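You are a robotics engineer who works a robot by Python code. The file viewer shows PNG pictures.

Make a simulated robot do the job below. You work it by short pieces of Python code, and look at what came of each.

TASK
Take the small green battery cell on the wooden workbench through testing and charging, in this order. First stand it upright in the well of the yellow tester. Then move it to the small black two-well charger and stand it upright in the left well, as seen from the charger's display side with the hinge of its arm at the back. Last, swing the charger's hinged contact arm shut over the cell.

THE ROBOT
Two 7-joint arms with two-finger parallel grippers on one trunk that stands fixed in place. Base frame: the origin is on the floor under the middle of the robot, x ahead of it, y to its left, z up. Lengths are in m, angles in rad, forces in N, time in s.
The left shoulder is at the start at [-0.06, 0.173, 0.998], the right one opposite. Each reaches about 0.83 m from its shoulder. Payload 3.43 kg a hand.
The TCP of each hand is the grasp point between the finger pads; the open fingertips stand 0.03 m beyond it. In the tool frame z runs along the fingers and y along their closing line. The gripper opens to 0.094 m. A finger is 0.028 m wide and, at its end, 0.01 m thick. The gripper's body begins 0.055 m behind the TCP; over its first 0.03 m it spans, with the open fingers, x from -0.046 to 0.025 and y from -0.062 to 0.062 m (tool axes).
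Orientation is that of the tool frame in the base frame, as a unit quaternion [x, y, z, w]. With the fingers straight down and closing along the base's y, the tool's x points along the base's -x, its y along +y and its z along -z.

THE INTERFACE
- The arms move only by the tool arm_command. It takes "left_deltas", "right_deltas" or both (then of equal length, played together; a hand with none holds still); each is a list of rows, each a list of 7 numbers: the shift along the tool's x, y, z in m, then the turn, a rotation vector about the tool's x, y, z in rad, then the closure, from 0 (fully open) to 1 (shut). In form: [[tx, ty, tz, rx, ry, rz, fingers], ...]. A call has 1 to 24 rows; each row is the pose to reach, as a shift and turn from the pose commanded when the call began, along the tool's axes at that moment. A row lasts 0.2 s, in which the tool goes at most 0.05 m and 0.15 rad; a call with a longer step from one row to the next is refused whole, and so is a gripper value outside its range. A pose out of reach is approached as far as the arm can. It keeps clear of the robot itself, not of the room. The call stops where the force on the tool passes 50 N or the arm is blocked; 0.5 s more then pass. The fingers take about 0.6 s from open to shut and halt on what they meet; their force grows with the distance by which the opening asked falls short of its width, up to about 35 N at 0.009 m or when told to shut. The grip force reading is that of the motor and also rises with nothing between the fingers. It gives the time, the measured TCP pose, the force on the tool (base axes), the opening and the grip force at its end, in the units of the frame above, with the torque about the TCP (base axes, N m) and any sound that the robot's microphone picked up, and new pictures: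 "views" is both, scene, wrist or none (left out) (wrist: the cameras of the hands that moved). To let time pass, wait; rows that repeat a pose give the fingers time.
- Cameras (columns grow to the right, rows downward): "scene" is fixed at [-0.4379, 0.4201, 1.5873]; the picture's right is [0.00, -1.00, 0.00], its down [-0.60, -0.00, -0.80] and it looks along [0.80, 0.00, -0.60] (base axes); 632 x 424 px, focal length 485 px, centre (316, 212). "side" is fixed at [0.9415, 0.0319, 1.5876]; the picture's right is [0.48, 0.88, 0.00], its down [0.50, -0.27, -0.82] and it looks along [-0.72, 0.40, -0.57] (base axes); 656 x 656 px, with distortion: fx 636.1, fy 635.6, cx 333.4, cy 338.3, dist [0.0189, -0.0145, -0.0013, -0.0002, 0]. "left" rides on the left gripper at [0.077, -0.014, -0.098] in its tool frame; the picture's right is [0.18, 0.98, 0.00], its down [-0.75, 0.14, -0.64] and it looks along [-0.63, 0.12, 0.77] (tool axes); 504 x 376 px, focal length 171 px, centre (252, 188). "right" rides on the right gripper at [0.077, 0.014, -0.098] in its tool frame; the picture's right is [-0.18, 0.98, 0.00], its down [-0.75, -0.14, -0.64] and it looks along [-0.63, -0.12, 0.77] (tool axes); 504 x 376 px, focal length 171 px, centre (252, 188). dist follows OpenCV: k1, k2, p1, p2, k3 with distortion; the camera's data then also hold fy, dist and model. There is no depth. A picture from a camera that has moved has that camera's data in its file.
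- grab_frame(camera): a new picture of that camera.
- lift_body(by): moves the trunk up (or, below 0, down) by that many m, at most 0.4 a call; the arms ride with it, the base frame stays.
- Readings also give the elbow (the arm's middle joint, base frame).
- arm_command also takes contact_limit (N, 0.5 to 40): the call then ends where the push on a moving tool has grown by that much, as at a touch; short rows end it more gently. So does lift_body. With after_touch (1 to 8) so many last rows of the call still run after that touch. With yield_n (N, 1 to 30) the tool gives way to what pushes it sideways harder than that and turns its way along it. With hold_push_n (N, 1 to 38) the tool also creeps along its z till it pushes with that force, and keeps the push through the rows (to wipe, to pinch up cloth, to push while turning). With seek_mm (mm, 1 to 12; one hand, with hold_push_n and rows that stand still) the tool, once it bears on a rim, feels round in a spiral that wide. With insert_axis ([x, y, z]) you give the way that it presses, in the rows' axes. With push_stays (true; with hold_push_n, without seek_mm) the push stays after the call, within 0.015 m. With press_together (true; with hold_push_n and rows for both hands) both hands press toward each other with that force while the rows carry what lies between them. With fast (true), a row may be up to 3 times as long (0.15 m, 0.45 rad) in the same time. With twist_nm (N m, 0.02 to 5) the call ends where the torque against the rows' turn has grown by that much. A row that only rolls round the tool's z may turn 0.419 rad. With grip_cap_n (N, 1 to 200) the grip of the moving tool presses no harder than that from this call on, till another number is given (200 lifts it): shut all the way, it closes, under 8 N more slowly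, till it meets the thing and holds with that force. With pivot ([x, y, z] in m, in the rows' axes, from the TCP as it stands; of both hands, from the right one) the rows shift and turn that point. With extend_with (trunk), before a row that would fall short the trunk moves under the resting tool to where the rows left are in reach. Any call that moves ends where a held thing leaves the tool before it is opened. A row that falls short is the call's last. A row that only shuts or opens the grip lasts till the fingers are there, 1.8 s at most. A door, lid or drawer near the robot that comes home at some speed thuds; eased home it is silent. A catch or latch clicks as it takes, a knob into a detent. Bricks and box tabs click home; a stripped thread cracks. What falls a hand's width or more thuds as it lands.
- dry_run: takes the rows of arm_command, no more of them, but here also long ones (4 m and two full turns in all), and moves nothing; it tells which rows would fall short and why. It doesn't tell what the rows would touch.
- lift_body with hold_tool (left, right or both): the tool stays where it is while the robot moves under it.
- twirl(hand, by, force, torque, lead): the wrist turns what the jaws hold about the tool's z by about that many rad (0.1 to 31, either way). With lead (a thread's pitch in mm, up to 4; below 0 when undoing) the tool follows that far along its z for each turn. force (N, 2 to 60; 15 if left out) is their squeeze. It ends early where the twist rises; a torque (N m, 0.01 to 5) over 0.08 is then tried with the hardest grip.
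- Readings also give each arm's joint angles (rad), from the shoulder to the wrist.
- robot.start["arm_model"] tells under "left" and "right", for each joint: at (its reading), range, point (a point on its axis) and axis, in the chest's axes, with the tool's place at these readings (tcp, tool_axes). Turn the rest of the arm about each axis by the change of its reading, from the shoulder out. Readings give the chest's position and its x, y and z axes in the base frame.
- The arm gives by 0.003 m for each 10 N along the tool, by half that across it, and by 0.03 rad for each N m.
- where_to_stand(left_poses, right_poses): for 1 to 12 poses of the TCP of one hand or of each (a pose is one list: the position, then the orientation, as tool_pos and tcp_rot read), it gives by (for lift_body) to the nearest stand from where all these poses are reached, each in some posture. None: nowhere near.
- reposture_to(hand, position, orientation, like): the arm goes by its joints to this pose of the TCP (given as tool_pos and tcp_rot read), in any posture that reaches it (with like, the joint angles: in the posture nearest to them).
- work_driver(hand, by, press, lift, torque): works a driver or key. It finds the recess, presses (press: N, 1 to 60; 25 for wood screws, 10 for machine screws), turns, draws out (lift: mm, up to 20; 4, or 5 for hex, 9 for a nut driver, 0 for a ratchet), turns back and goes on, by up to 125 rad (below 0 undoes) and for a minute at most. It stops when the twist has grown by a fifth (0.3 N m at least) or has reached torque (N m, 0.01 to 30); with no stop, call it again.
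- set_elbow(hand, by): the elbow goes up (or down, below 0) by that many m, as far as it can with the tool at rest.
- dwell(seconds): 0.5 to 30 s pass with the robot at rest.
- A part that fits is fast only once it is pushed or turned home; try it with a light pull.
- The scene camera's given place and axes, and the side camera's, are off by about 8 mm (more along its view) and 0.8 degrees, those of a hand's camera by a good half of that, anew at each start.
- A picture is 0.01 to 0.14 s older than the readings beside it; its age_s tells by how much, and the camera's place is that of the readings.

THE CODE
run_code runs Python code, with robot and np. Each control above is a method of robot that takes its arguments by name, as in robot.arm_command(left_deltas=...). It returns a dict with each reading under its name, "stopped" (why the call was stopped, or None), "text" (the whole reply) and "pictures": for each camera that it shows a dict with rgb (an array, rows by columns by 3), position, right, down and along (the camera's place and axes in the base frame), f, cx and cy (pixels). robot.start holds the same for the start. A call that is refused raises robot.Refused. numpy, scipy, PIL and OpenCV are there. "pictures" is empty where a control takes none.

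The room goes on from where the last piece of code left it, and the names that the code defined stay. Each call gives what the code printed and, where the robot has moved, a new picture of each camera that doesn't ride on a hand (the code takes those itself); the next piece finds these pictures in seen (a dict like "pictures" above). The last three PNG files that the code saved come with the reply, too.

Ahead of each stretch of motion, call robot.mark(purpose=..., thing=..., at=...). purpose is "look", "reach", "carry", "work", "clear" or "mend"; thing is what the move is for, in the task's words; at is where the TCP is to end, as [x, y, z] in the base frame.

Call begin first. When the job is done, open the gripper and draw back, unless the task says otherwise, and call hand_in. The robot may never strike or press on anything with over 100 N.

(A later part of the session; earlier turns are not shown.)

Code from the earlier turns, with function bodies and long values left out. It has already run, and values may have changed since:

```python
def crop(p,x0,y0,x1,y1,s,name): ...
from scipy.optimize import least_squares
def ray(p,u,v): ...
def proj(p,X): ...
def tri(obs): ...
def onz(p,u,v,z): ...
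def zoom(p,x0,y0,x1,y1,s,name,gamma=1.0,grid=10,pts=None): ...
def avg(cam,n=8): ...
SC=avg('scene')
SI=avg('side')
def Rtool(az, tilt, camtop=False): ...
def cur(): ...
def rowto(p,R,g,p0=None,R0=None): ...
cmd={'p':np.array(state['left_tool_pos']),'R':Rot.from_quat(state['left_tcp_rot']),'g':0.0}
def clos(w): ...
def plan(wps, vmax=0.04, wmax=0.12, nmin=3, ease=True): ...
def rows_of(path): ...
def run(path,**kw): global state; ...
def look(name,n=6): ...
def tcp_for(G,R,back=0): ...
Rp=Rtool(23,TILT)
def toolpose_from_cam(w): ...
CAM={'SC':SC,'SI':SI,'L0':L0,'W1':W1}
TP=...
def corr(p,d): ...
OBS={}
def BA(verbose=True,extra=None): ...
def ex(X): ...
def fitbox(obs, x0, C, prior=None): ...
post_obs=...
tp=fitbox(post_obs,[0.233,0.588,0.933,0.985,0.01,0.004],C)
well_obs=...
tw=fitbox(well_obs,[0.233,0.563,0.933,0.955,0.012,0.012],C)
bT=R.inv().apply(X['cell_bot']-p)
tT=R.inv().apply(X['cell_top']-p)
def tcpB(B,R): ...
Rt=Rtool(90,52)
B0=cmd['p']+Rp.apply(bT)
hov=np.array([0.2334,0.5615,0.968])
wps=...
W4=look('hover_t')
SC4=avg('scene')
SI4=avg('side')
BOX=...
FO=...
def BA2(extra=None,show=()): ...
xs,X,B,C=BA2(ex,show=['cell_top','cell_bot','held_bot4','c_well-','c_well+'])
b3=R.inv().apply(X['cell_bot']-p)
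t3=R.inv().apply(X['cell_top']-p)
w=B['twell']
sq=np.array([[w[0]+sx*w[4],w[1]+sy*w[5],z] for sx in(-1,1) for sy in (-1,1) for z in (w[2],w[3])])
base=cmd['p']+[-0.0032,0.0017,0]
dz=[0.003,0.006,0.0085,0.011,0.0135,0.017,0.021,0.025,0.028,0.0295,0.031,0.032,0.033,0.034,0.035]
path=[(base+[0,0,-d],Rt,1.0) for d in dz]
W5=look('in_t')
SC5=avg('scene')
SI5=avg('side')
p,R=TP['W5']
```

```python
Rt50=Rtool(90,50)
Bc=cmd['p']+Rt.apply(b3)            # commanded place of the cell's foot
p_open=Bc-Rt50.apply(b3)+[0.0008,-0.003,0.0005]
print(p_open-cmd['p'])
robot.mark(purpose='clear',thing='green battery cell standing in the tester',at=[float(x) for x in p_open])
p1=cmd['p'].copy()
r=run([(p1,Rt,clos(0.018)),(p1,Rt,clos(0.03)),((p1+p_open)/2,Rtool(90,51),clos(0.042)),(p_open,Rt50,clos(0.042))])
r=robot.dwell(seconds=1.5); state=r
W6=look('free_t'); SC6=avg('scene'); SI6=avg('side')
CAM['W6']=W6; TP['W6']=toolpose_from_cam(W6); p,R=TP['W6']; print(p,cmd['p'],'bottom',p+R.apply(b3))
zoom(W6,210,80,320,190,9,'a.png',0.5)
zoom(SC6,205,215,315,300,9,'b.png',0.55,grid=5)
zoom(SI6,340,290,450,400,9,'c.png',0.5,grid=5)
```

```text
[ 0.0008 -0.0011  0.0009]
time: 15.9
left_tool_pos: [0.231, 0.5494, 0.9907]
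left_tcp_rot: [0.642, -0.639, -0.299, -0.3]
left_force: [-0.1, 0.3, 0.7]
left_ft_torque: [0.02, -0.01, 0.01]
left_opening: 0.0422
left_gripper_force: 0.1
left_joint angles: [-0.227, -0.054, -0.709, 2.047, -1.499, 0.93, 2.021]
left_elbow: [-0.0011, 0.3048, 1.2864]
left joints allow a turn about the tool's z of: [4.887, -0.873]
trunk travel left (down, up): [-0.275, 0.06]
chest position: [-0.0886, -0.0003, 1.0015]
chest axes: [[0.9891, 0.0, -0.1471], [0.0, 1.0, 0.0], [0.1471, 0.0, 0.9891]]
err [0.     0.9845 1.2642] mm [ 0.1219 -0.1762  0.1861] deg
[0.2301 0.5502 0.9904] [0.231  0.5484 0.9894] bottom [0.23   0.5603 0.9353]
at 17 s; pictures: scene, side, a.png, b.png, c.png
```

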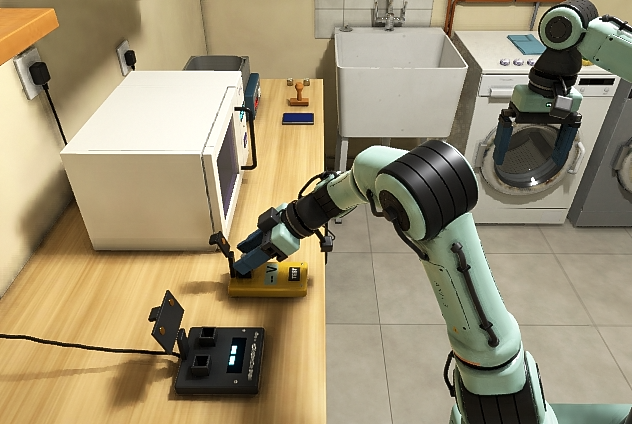

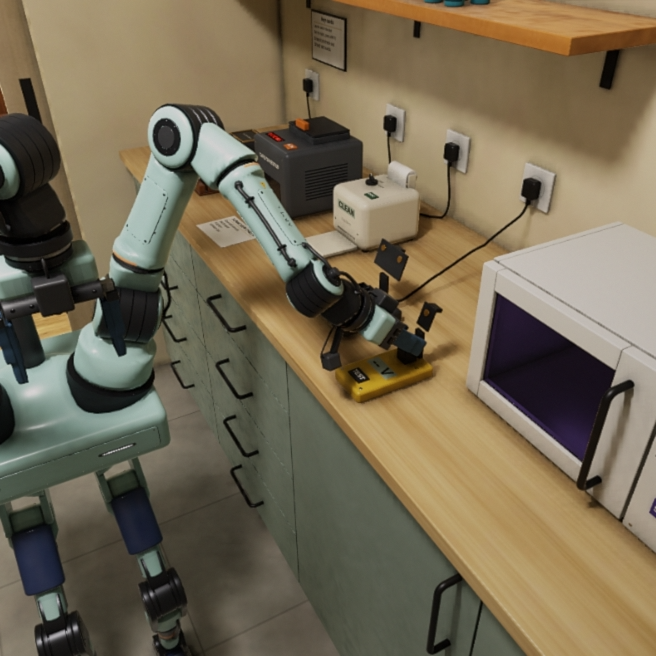

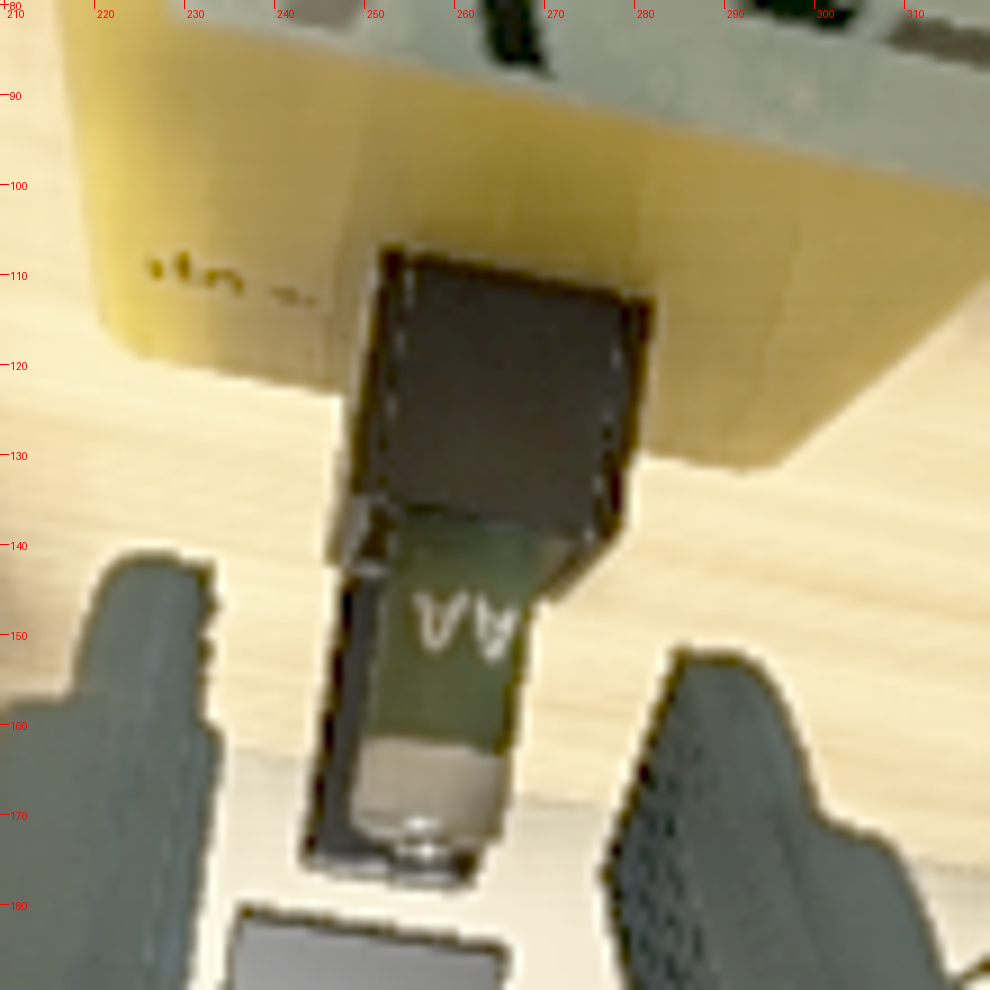

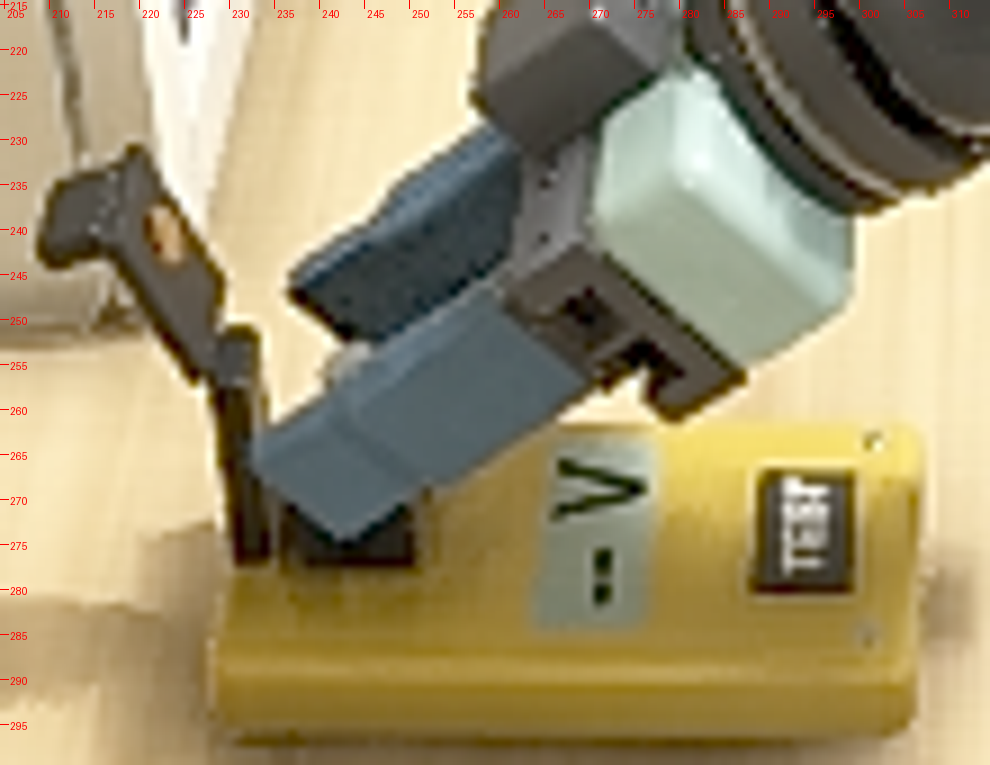

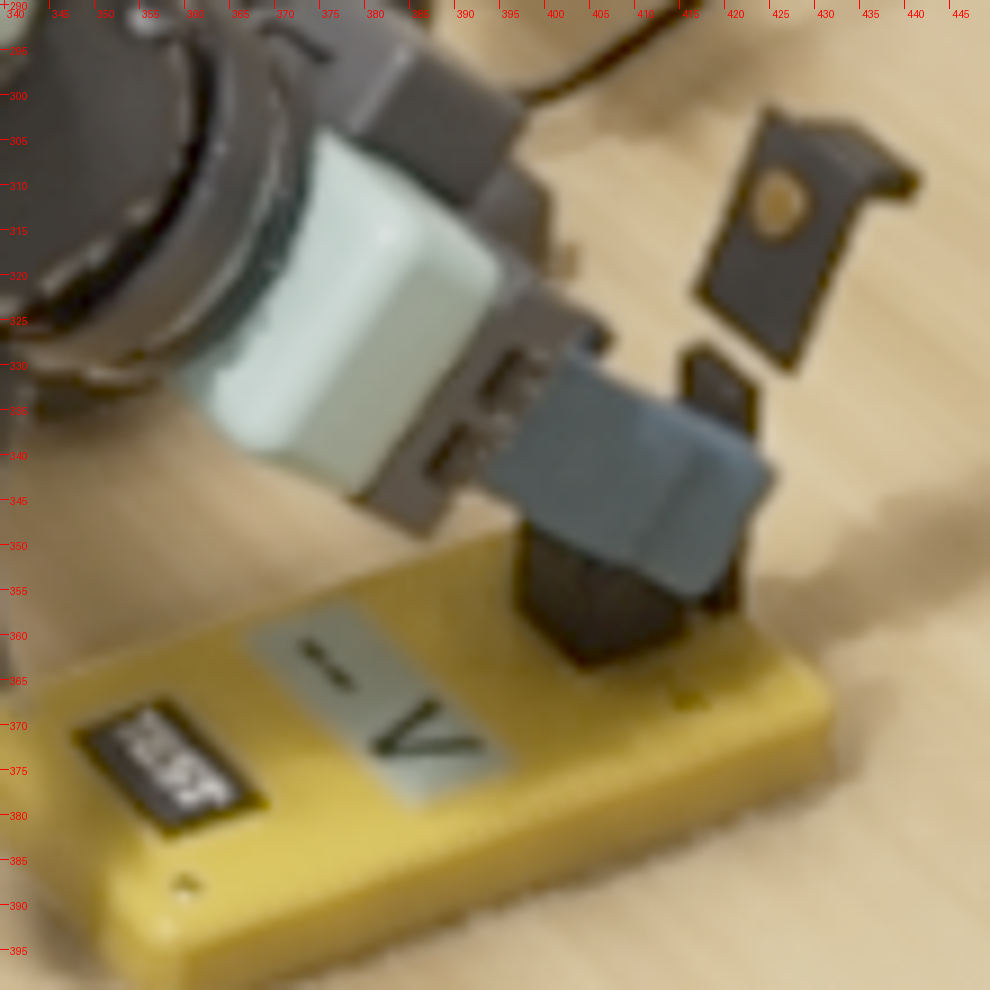

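```python
p,R=TP['W6']; b6=R.inv().apply(np.array([0.2298,0.5634,0.9352])-p); print(b6); b6[1]=0
pg=cmd['p'].copy()
robot.mark(purpose='reach',thing='green battery cell in the tester',at=[float(x) for x in pg])
r=run([(pg,Rt50,clos(0.028)),(pg,Rt50,clos(0.019)),(pg,Rt50,clos(0.012)),(pg,Rt50,1.0)])
assert 0.011<r['left_opening']<0.015
W7=look('held_t',3); CAM['W7']=W7; TP['W7']=toolpose_from_cam(W7)
bT=b6.copy(); Rc=Rt50
B0=cmd['p']+Rc.apply(bT); off=np.array([0,-0.0018,-0.0003])
hov=np.array([0.0148,0.6030,0.971])+off
robot.mark(purpose='carry',thing='green battery cell to the left well of the charger',at=[float(x) for x in tcpB([0.0148,0.6036,0.937],Rc)])
wps=[(tcpB(B0+[0,0,0.027],Rc),Rc,1.0),(tcpB(B0+[-0.012,0,0.048],Rc),Rc,1.0),(tcpB([0.12,0.582,0.995],Rc),Rc,1.0),(tcpB([0.03,0.599,0.987],Rc),Rc,1.0),(tcpB(hov,Rc),Rc,1.0)]
path=plan(wps,vmax=0.022)
print(len(path)); print(np.array([q[0]+Rc.apply(bT)-B0 for q in path[:8]]))
print(robot.dry_run(left_deltas=rows_of(path))['text'])
zoom(W7,210,80,320,190,9,'a.png',0.5)
```

```text
[0.0339 0.0004 0.0455]
time: 18.8
left_tool_pos: [0.2312, 0.5492, 0.9906]
left_tcp_rot: [0.642, -0.639, -0.299, -0.3]
left_force: [-0.8, 0.5, -0.7]
left_mean force: [0.02, -0.27, -0.05]
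left_ft_torque: [0.0, -0.03, 0.0]
left_opening: 0.013
left_gripper_force: 31.7
left_joint angles: [-0.229, -0.054, -0.709, 2.047, -1.497, 0.929, 2.019]
left_elbow: [-0.0011, 0.3048, 1.2864]
left joints allow a turn about the tool's z of: [4.887, -0.873]
trunk travel left (down, up): [-0.275, 0.06]
chest position: [-0.0886, -0.0003, 1.0015]
chest axes: [[0.9891, 0.0, -0.1472], [0.0, 1.0, 0.0], [0.1472, 0.0, 0.9891]]
err [0.2    0.7845 1.1642] mm [ 0.1219 -0.1762  0.1861] deg
16
[[ 0.      0.      0.0082]
 [ 0.      0.      0.0196]
 [-0.0014  0.      0.0337]
 [-0.0116  0.      0.0478]
 [-0.0255  0.0012  0.0523]
 [-0.0445  0.0049  0.056 ]
 [-0.0671  0.0103  0.0588]
 [-0.0911  0.0161  0.0604]]
every row is in reach
at 19 s; pictures: scene, side, a.png
```

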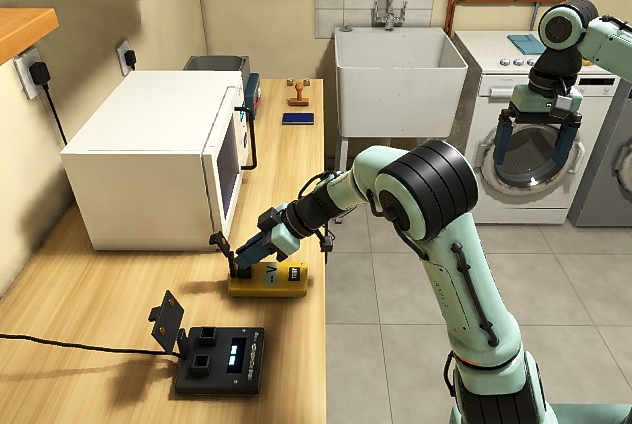

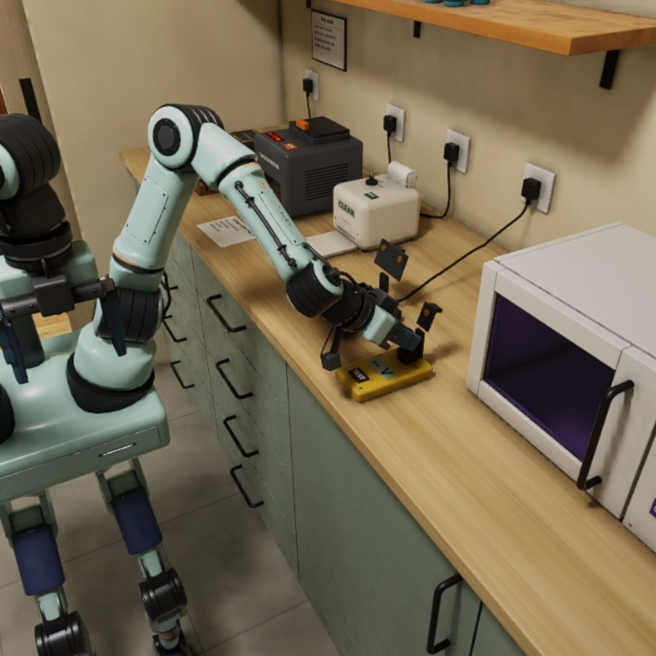

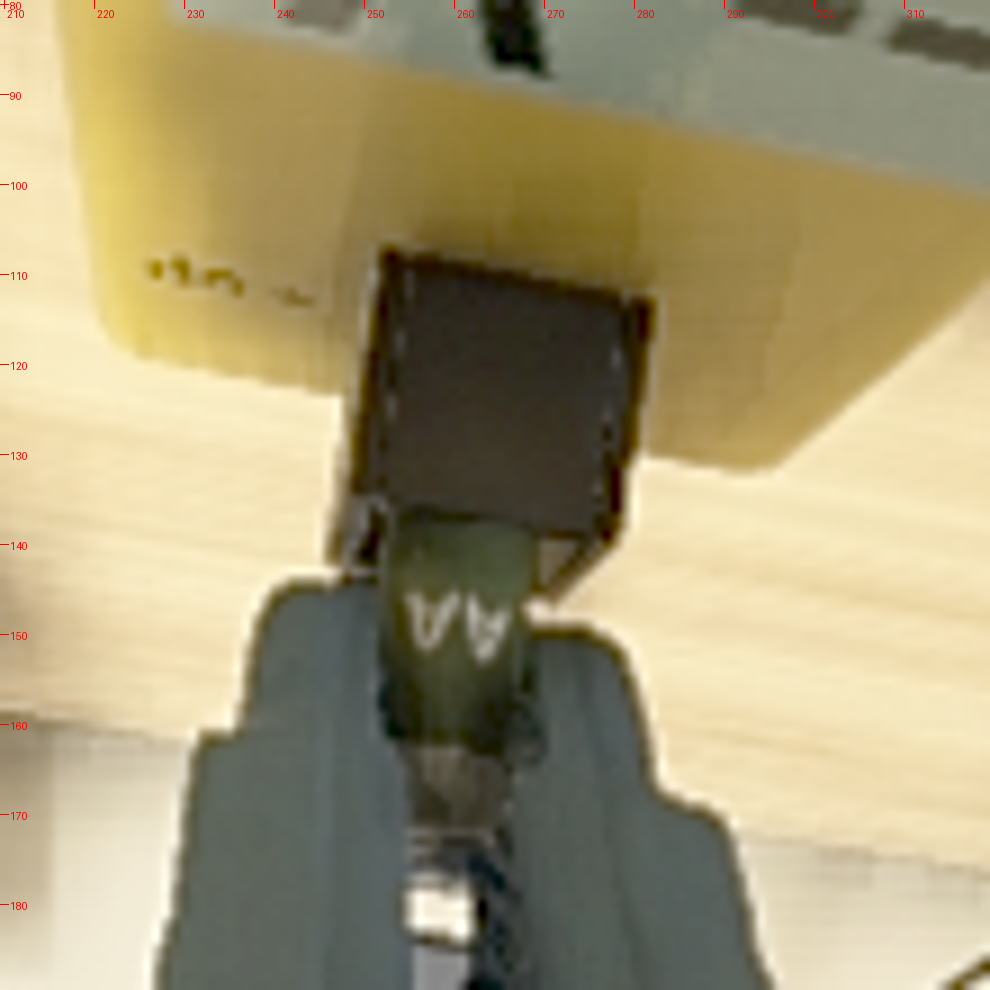

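```python
p00=cmd['p'].copy()
path=[(p00+[0,0,d],Rc,1.0) for d in (0.005,0.013,0.023)]+path[2:]
r=run(path)
W8=look('hover_c'); SC8=avg('scene'); SI8=avg('side')
CAM['W8']=W8; TP['W8']=toolpose_from_cam(W8); p,R=TP['W8']; print(p,cmd['p'],'bottom',p+R.apply(bT))
zoom(W8,170,40,330,200,7,'a.png',0.4)
zoom(SC8,160,305,245,390,12,'b.png',0.5,grid=5)
zoom(SI8,325,235,415,325,11,'c.png',0.45,grid=5)
```

```text
time: 22.7
left_tool_pos: [0.0157, 0.5874, 1.0267]
left_tcp_rot: [0.641, -0.64, -0.298, -0.3]
left_force: [0.4, 0.1, 0.9]
left_ft_torque: [0.03, 0.0, -0.03]
left_opening: 0.013
left_gripper_force: 31.5
left_joint angles: [0.002, -0.761, -0.726, 2.325, -1.719, 0.955, 1.627]
left_elbow: [-0.2277, 0.2832, 1.2502]
left joints allow a turn about the tool's z of: [4.538, -1.396]
trunk travel left (down, up): [-0.275, 0.06]
chest position: [-0.0887, -0.0003, 1.0015]
chest axes: [[0.9891, 0.0, -0.1471], [0.0, 1.0, 0.0], [0.1471, 0.0, 0.9891]]
err [ 0.9    -0.7221  0.7572] mm [ 0.0485 -0.1812  0.005 ] deg
[0.0157 0.5895 1.0267] [0.0148 0.5881 1.0259] bottom [0.0157 0.6026 0.9715]
at 23 s; pictures: scene, side, a.png, b.png, c.png
```

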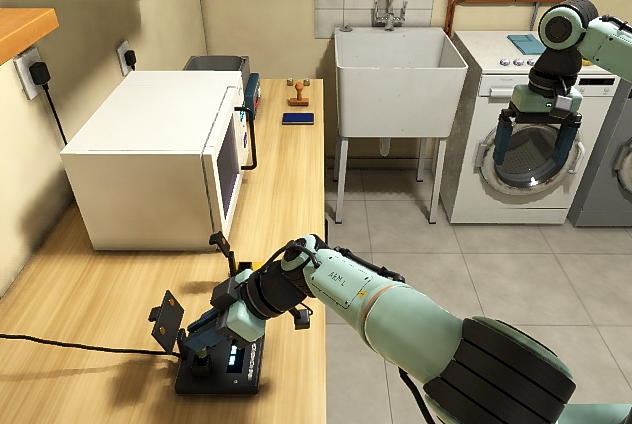

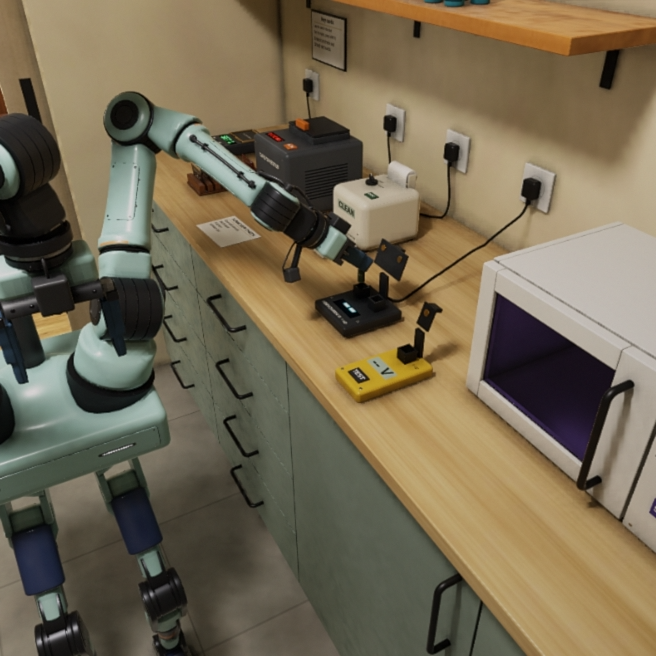

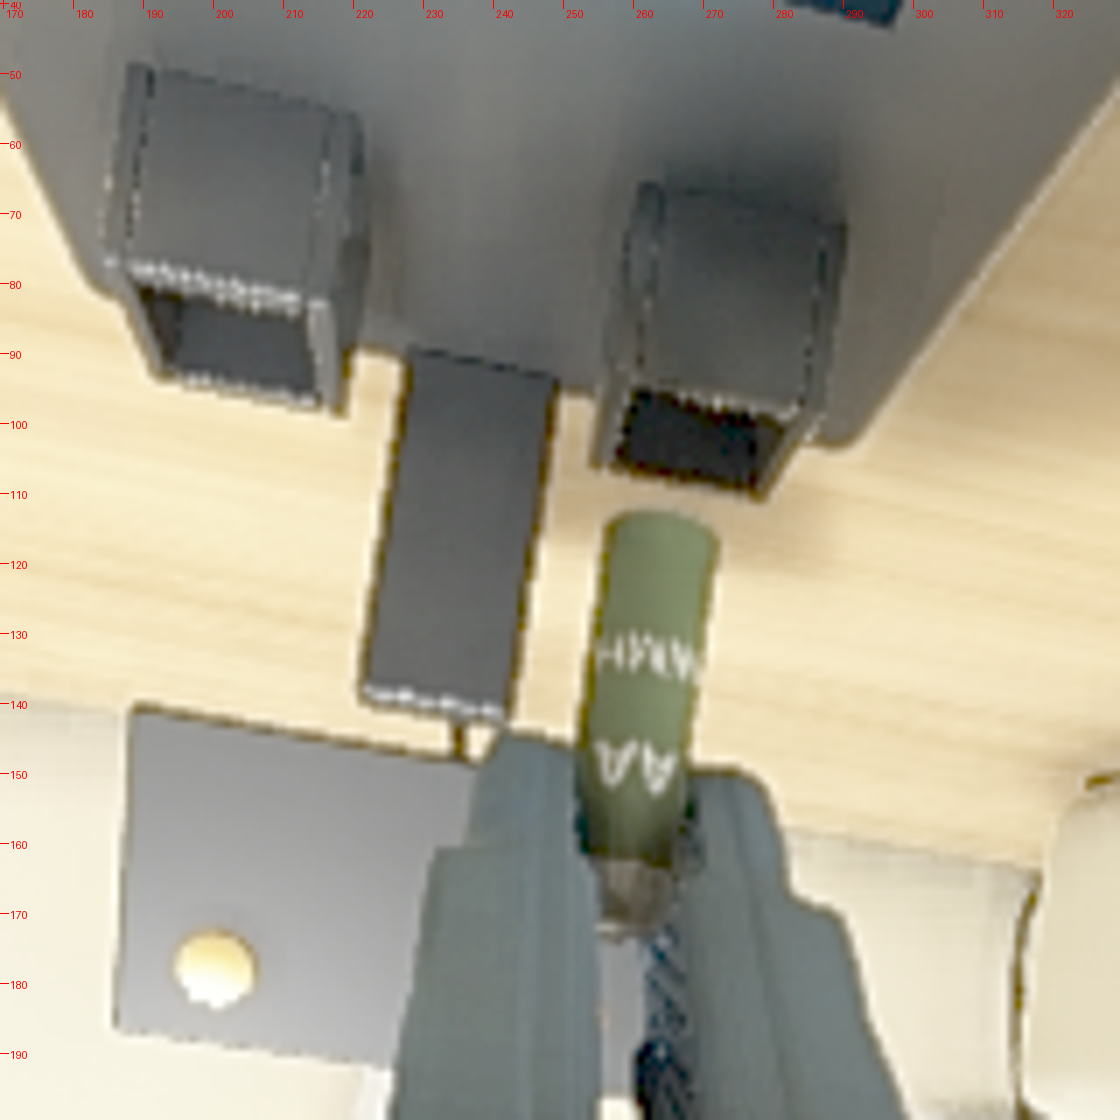

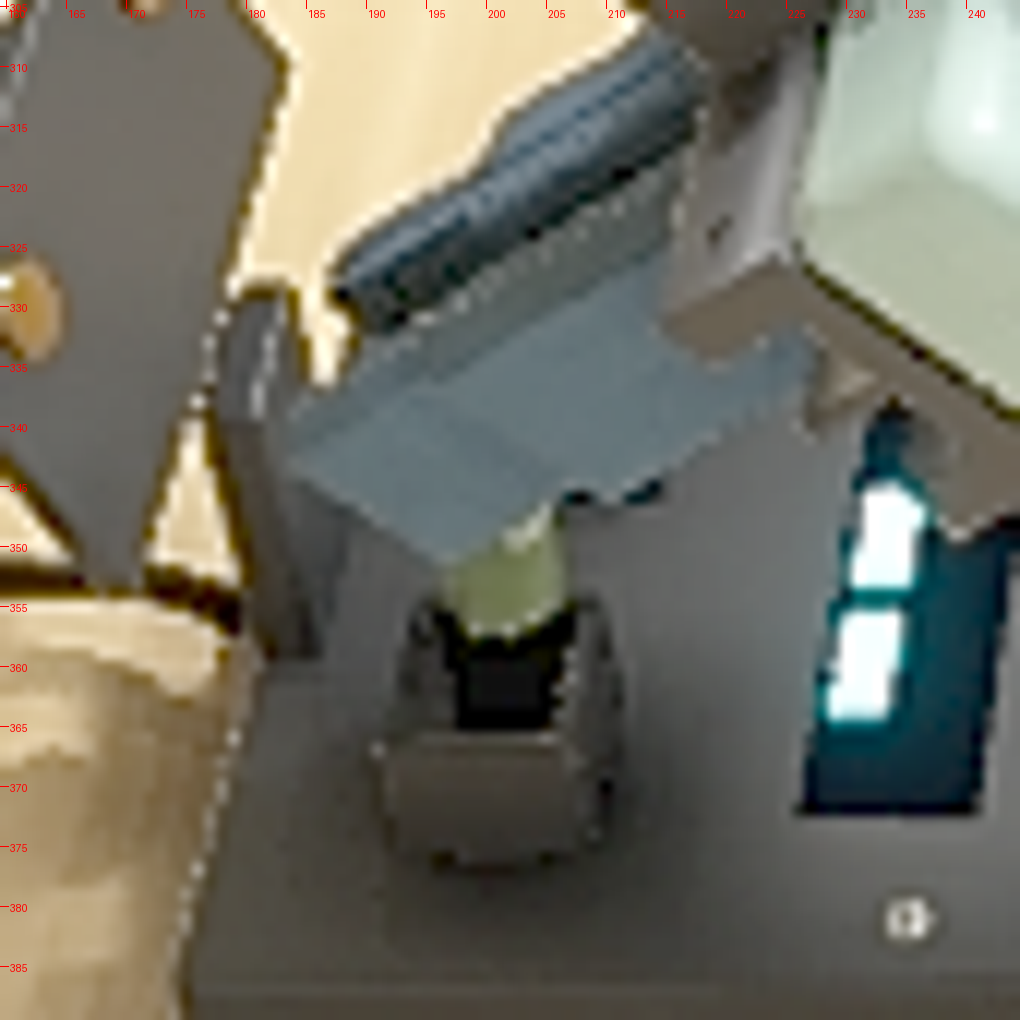

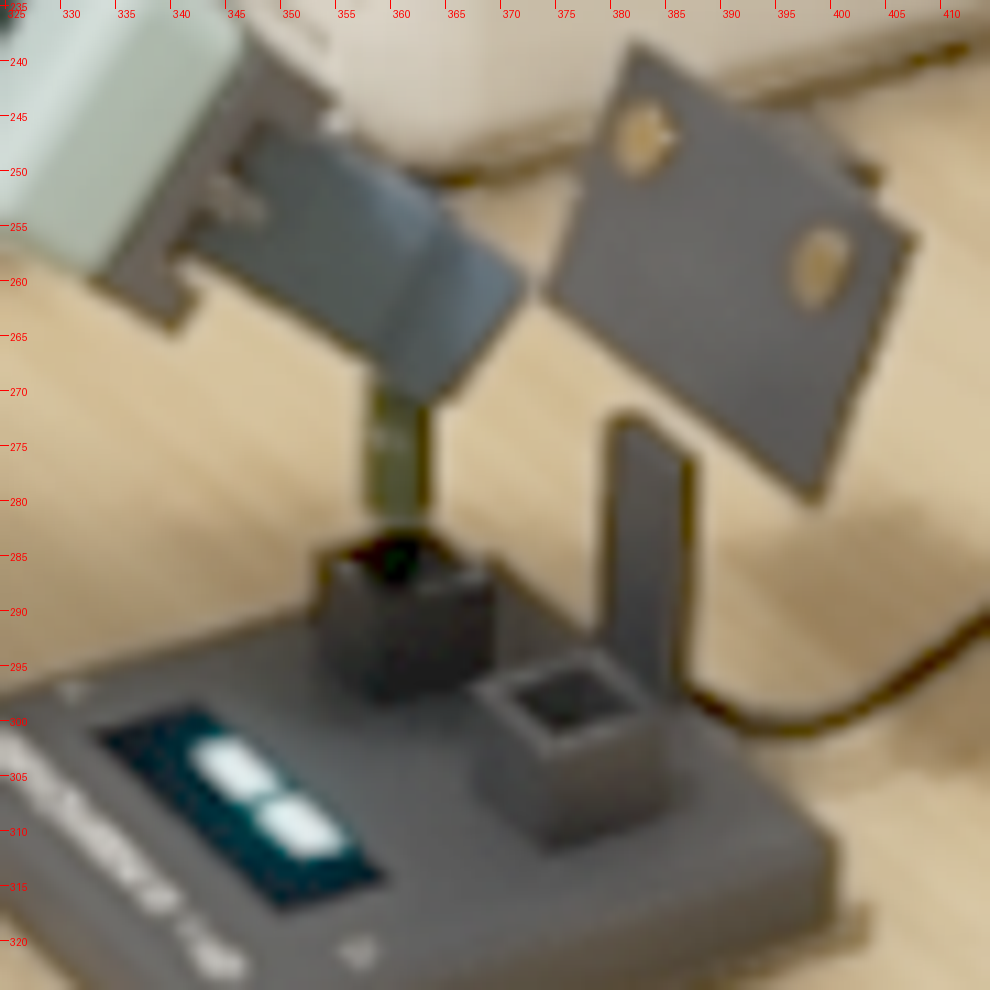

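```python
BOX['cwellL']=([0.0148,0.6036,0.937,0.958,0.012,0.012],[('W8',1,-1,0,261,65.3),('W8',-1,-1,0,290.7,71.5),('W8',1,1,1,253.8,106),('W8',-1,1,1,279,111.2),
 ('SC',1,1,1,194.5,353.9),('SC',1,-1,1,209.9,353.9),('SC',-1,-1,1,207.6,367),('SC',-1,1,1,191,367),('SI',-1,-1,1,353.2,284.5),('SI',-1,1,1,363.2,281.9),('SI',1,1,1,369.5,287.3)])
BOX['cwellR']=([0.07,0.6036,0.937,0.958,0.012,0.012],[('W8',1,-1,0,187.7,48.5),('W8',-1,-1,0,220.8,55.6),('W8',1,-1,1,183.6,76.3),('W8',-1,-1,1,216.6,82),('W8',1,1,1,191.5,93.7),('W8',-1,1,1,218.8,98.8),
 ('SC',1,1,1,201.4,326.8),('SC',1,-1,1,216.6,326.8),('SC',-1,-1,1,214.5,337.8),('SC',-1,1,1,198.7,337.8),('SI',-1,-1,1,367.4,297),('SI',-1,1,1,378.8,293.5),('SI',1,1,1,385,299),('SI',1,-1,1,374.3,303)])
BOX['cpost']=([0.042,0.636,0.937,0.988,0.01,0.004],[('W8',1,-1,1,220.6,138.5),('W8',-1,-1,1,242,141.7),('SC',1,-1,1,183.6,328),('SC',1,1,1,179,328),('SC',-1,-1,1,180.7,339.3),('SI',-1,-1,1,379.4,272.4),('SI',1,1,1,388,276.2),('SC',-1,-1,0,186.3,359.3)])
OBS['held_bot8']=[('W8',264,115.2),('SC',201.3,354.2),('SI',360.6,280.5)]
OBS['c_con+']+=[('W8',200.2,177.8)]
OBS['c_pb+']+=[('W8',188.3,139.8)]; OBS['c_pt+']+=[('W8',185.5,186.3)]
xs,X,B,C=BA2(ex,show=['held_bot4','held_bot8','c_con-','c_con+','c_pt-','c_pt+','c_pb-','c_pb+','cell_bot','cell_top'])
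p,R=TP['W8']; print(R.inv().apply(X['held_bot8']-p),bT)
```

```text
cost 75.67330078371006 
SC [-0.0018 -0.     -0.0173 -0.0066 -0.0049 -0.0039] 
SI [ 0.0019  0.0043  0.0076  0.0007 -0.0024  0.0023] 
W [-0.0053  0.0025 -0.0028  0.003   0.0065  0.0065] 
finger [0.0133 0.029  0.0095]
held_bot4 [0.2346 0.5624 0.9665]
held_bot8 [0.0155 0.6031 0.9707]
c_con- [0.0125 0.6527 1.0293]
c_con+ [0.0686 0.6529 1.0288]
c_pt- [-0.0029  0.6613  1.0407]
c_pt+ [0.0846 0.6609 1.0402]
c_pb- [-0.0033  0.6435  0.9933]
c_pb+ [0.084  0.643  0.9925]
cell_bot [0.6375 0.4781 0.9102]
cell_top [0.6375 0.478  0.9573]
twell [0.231  0.5654 0.9343 0.9544 0.0122 0.0124]
tpost [0.2308 0.5888 0.9327 0.9849 0.0093 0.0035]
cwellL [0.0126 0.6054 0.9374 0.9577 0.012  0.0123]
cwellR [0.0678 0.6053 0.9377 0.9579 0.0119 0.0123]
cpost [0.0406 0.6392 0.9364 0.9873 0.0107 0.0036]
  res cell_bot W1 [0.2 1.1]
  res ('cwellR', 1, -1, 1) W8 [ 0.2 -1. ]
  res ('f', 'L0', 1, -1, 0) L0 [1.3 0.5]
  res ('f', 'L0', 1, 1, 0) L0 [-1.1 -0.2]
  res ('f', 'L0', -1, 1, 0) L0 [-1.5  0.1]
  res ('f', 'W1', 1, -1, 0) W1 [1.2 0.6]
  res ('f', 'W1', 1, 1, 0) SI [-1.1  0. ]
  res ('f', 'W1', -1, 1, 0) SI [-1.1  0.5]
  res ('f', 'L0', -1, -1, 0) SI [ 0.8 -1. ]
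  res ('f', 'L0', 1, 1, 0) SI [-2.2  0.6]
  res ('f', 'R0', 1, 1, 1) SC [1.7 0.6]
  res ('f', 'R0', 1, 1, 0) SC [1.1 0.6]
  res ('f', 'R0', 1, -1, 0) SC [-1.  -0.8]
  res ('f', 'R0', 1, -1, 1) SC [ 0.9 -0.8]
  res ('f', 'W2', 1, -1, 0) W2 [1.1 0.7]
  res ('f', 'W2', -1, 1, 1) SI [ 1.1 -0.8]
  res ('f', 'W2', -1, -1, 0) SI [ 1.2 -1.7]
  res ('f', 'W2', -1, -1, 1) SI [ 1.3 -0.7]
  res ('f', 'W2', 1, -1, 1) SI [ 1.1 -0.6]
  res ('f', 'W4', -1, -1, 0) SC [0.  1.7]
  res ('f', 'W4', -1, 1, 1) SC [0.  1.2]
  res ('f', 'W4', -1, -1, 1) SI [0.2 1. ]
[0.0341 0.0002 0.0463] [0.0339 0.     0.0455]
at 23 s; pictures: none, as the robot has not moved
```

```python
base=cmd['p']+[-0.0022,0.0020,0]
dz=[0.003,0.006,0.009,0.0115,0.014,0.018,0.022,0.026,0.029,0.0305,0.032,0.033,0.034,0.035]
path=[(base+[0,0,-d],Rc,1.0) for d in dz]
robot.mark(purpose='carry',thing='green battery cell into the left well of the charger',at=[float(x) for x in base+[0,0,-0.034]])
r=run(path,contact_limit=3.0)
W9=look('in_c'); SC9=avg('scene'); SI9=avg('side')
CAM['W9']=W9; TP['W9']=toolpose_from_cam(W9); p,R=TP['W9']; b8=np.array([0.0341,0.0002,0.0463]); print(p,cmd['p'],'bottom',p+R.apply(b8))
zoom(W9,170,80,330,230,7,'a.png',0.4)
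zoom(SC9,140,285,245,390,10,'b.png',0.5,grid=5)
zoom(SI9,325,235,415,325,11,'c.png',0.45,grid=5)
```

```text
time: 25.8
left_tool_pos: [0.0121, 0.5907, 0.9921]
left_tcp_rot: [0.642, -0.639, -0.299, -0.3]
left_force: [0.6, 0.3, 1.5]
left_ft_torque: [0.01, 0.03, -0.05]
left_opening: 0.013
left_gripper_force: 31.8
left_joint angles: [-0.054, -0.738, -0.853, 2.379, -1.866, 0.923, 1.758]
left_elbow: [-0.2225, 0.2957, 1.2539]
left joints allow a turn about the tool's z of: [6.109, -1.396]
trunk travel left (down, up): [-0.275, 0.06]
chest position: [-0.0889, 0.0005, 1.0029]
chest axes: [[0.9892, 0.0, -0.1468], [0.0, 1.0, 0.0], [0.1468, 0.0, 0.9892]]
err [-0.5     0.5779  1.1572] mm [ 0.1219 -0.1762  0.1861] deg
[0.0114 0.5912 0.9917] [0.0126 0.5901 0.9909] bottom [0.0114 0.6048 0.9358]
at 26 s; pictures: scene, side, a.png, b.png, c.png
```

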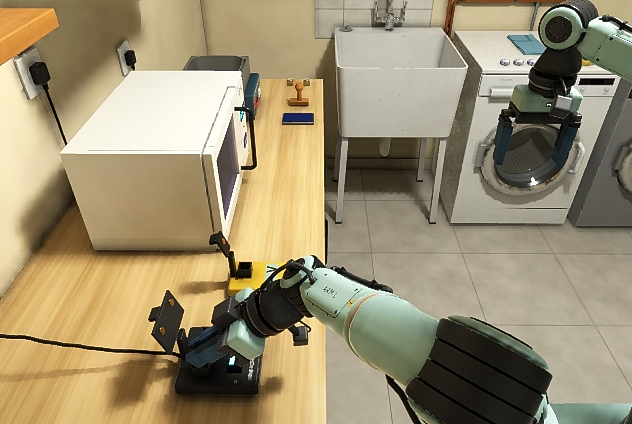

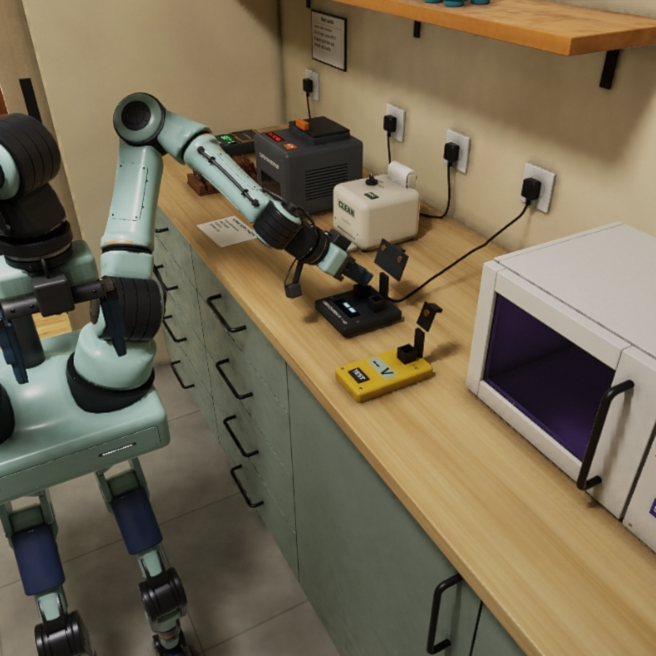

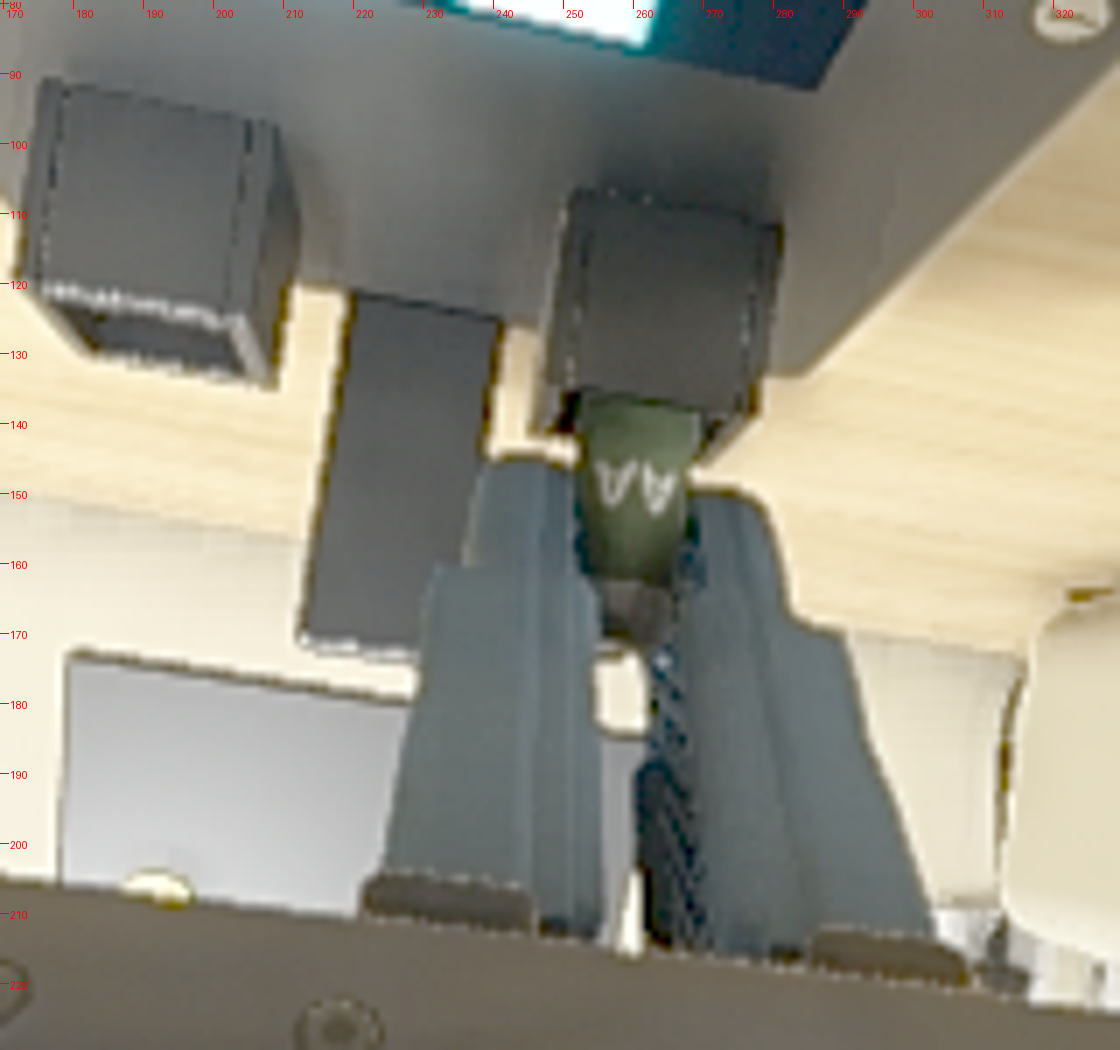

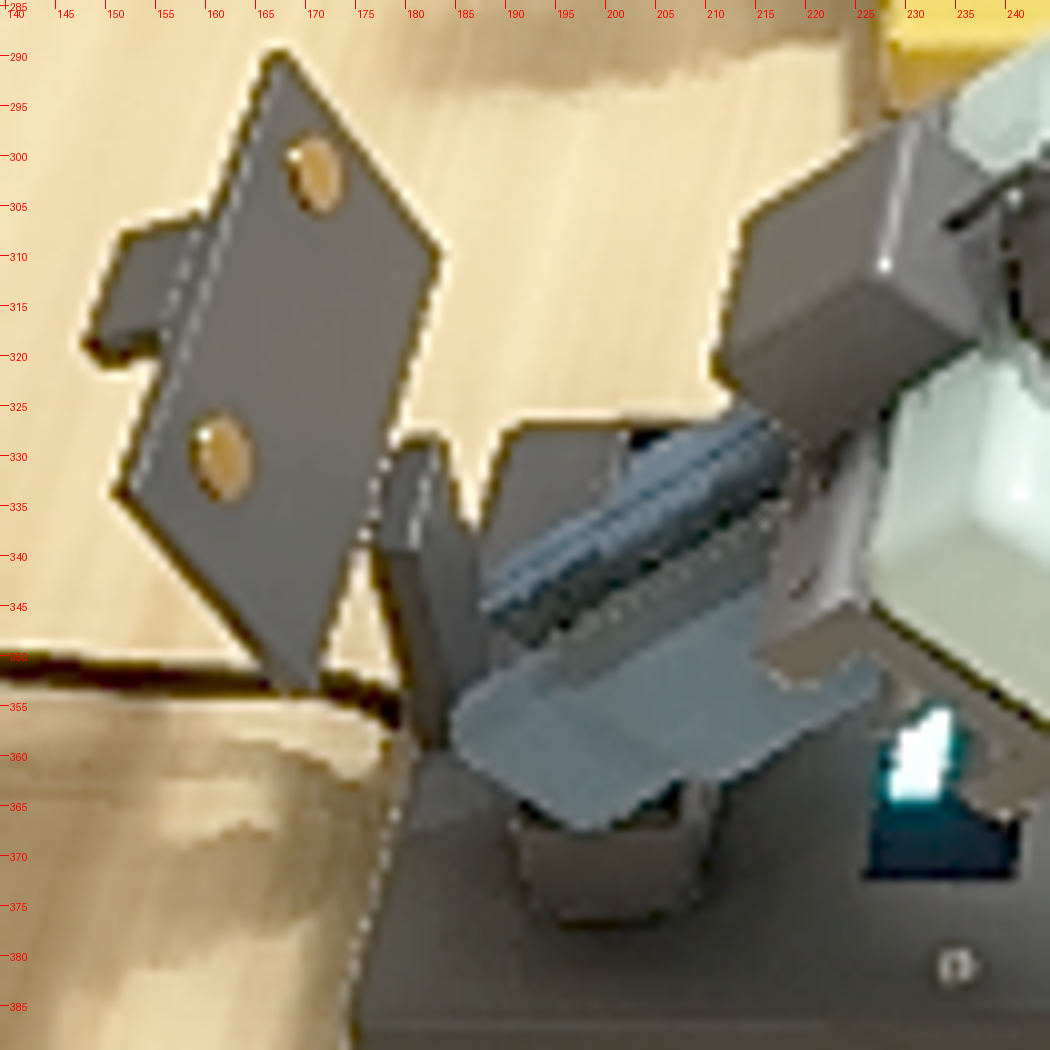

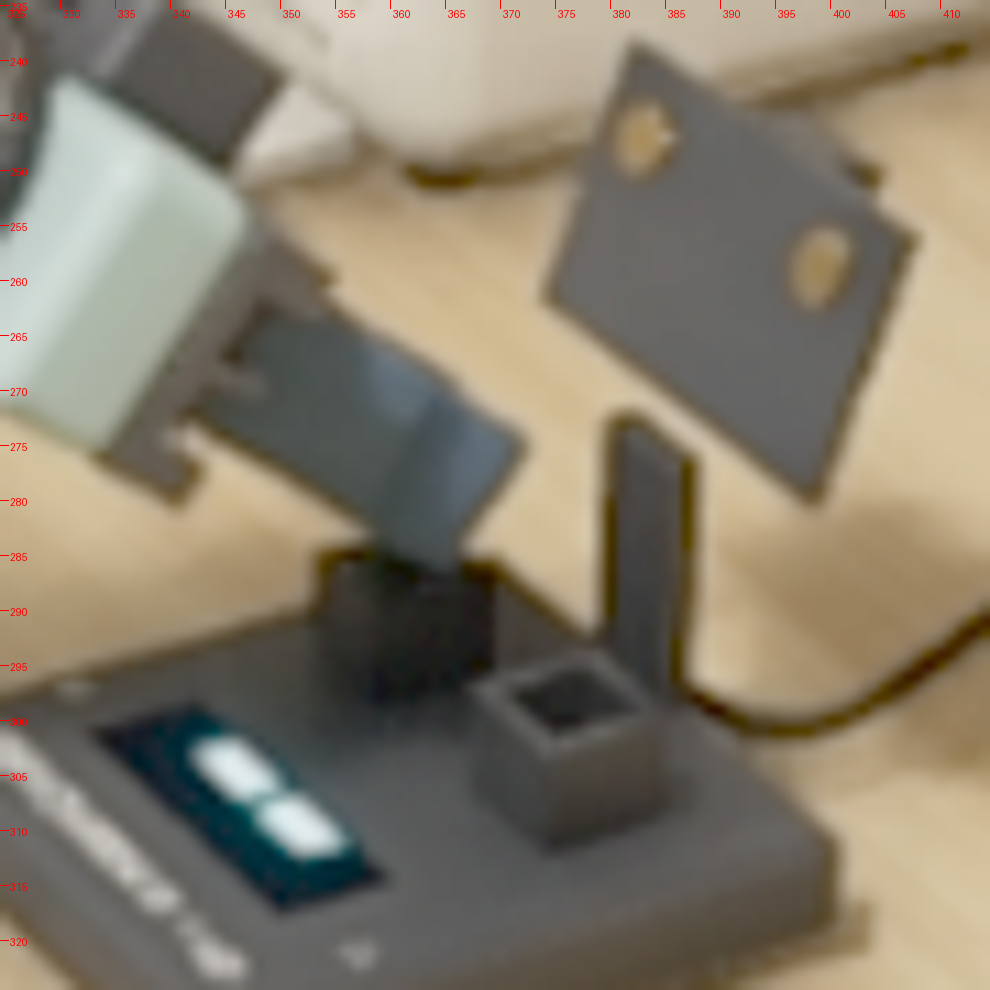

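```python
print('tab+',tri([(C['SC'],151.7,307.3),(C['SI'],404.8,249.8)]))
print('tab-',tri([(C['SC'],147.6,319),(C['SI'],396.8,244)]))
print('tab- low',onz(C['SC'],150,321.3,1.028))
print('shelf',tri([(C['SC'],57,24),(C['SI'],571,54)]),tri([(C['SC'],57,8),(C['SI'],571,38)]))
H=np.array([0.0406,0.644,0.991])
def lid(th,a,n,x=0):
    t=np.radians(th); return H+[x,-a*np.cos(t)+n*np.sin(t),a*np.sin(t)+n*np.cos(t)]
pts=[lid(110.5,a,n,x) for x in(-0.0437,0.0437) for a in (0.001,0.052) for n in(-0.0015,0.0025)]+[lid(110.5,a,n,x) for x in(-0.011,0.011) for a in (0.046,0.052) for n in(0.0025,0.02)]
zoom(SC,140,282,195,362,13,'a.png',0.5,grid=5,pts=proj(C['SC'],pts))
zoom(SI,368,232,415,287,19,'b.png',0.5,grid=5,pts=proj(C['SI'],pts))
Rv=Rtool(0,0)
def tip2tcp(T,R): return np.array(T)-R.apply([0,0,0.03])
for T in ([0.0406,0.6665,1.06],):
    print(robot.dry_run(left_deltas=[rowto(q,R,0.6,cmd['p'],cmd['R']) for q,R in [(cmd['p']+[0,-0.02,0.03],Rc),(tip2tcp(T,Rv),Rv),(tip2tcp([0.0406,0.6665,1.02],Rv),Rv),(tip2tcp([0.0406,0.62,1.025],Rv),Rv),(tip2tcp([0.0406,0.596,0.993],Rv),Rv),(tip2tcp([0.0406,0.56,1.1],Rv),Rv)]])['text'])
```

```text
tab+ (array([0.0517, 0.6768, 1.0349]), [0.0004, 0.0004])
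tab- (array([0.0268, 0.6754, 1.0369]), [0.0007, 0.0007])
tab- low [0.0305 0.6752 1.028 ]
shelf (array([0.2532, 0.7937, 1.398 ]), [0.0, 0.0]) (array([0.2538, 0.787 , 1.4193]), [0.0001, 0.0001])
every row is in reach
at 26 s; pictures: scene, side, a.png, b.png
```

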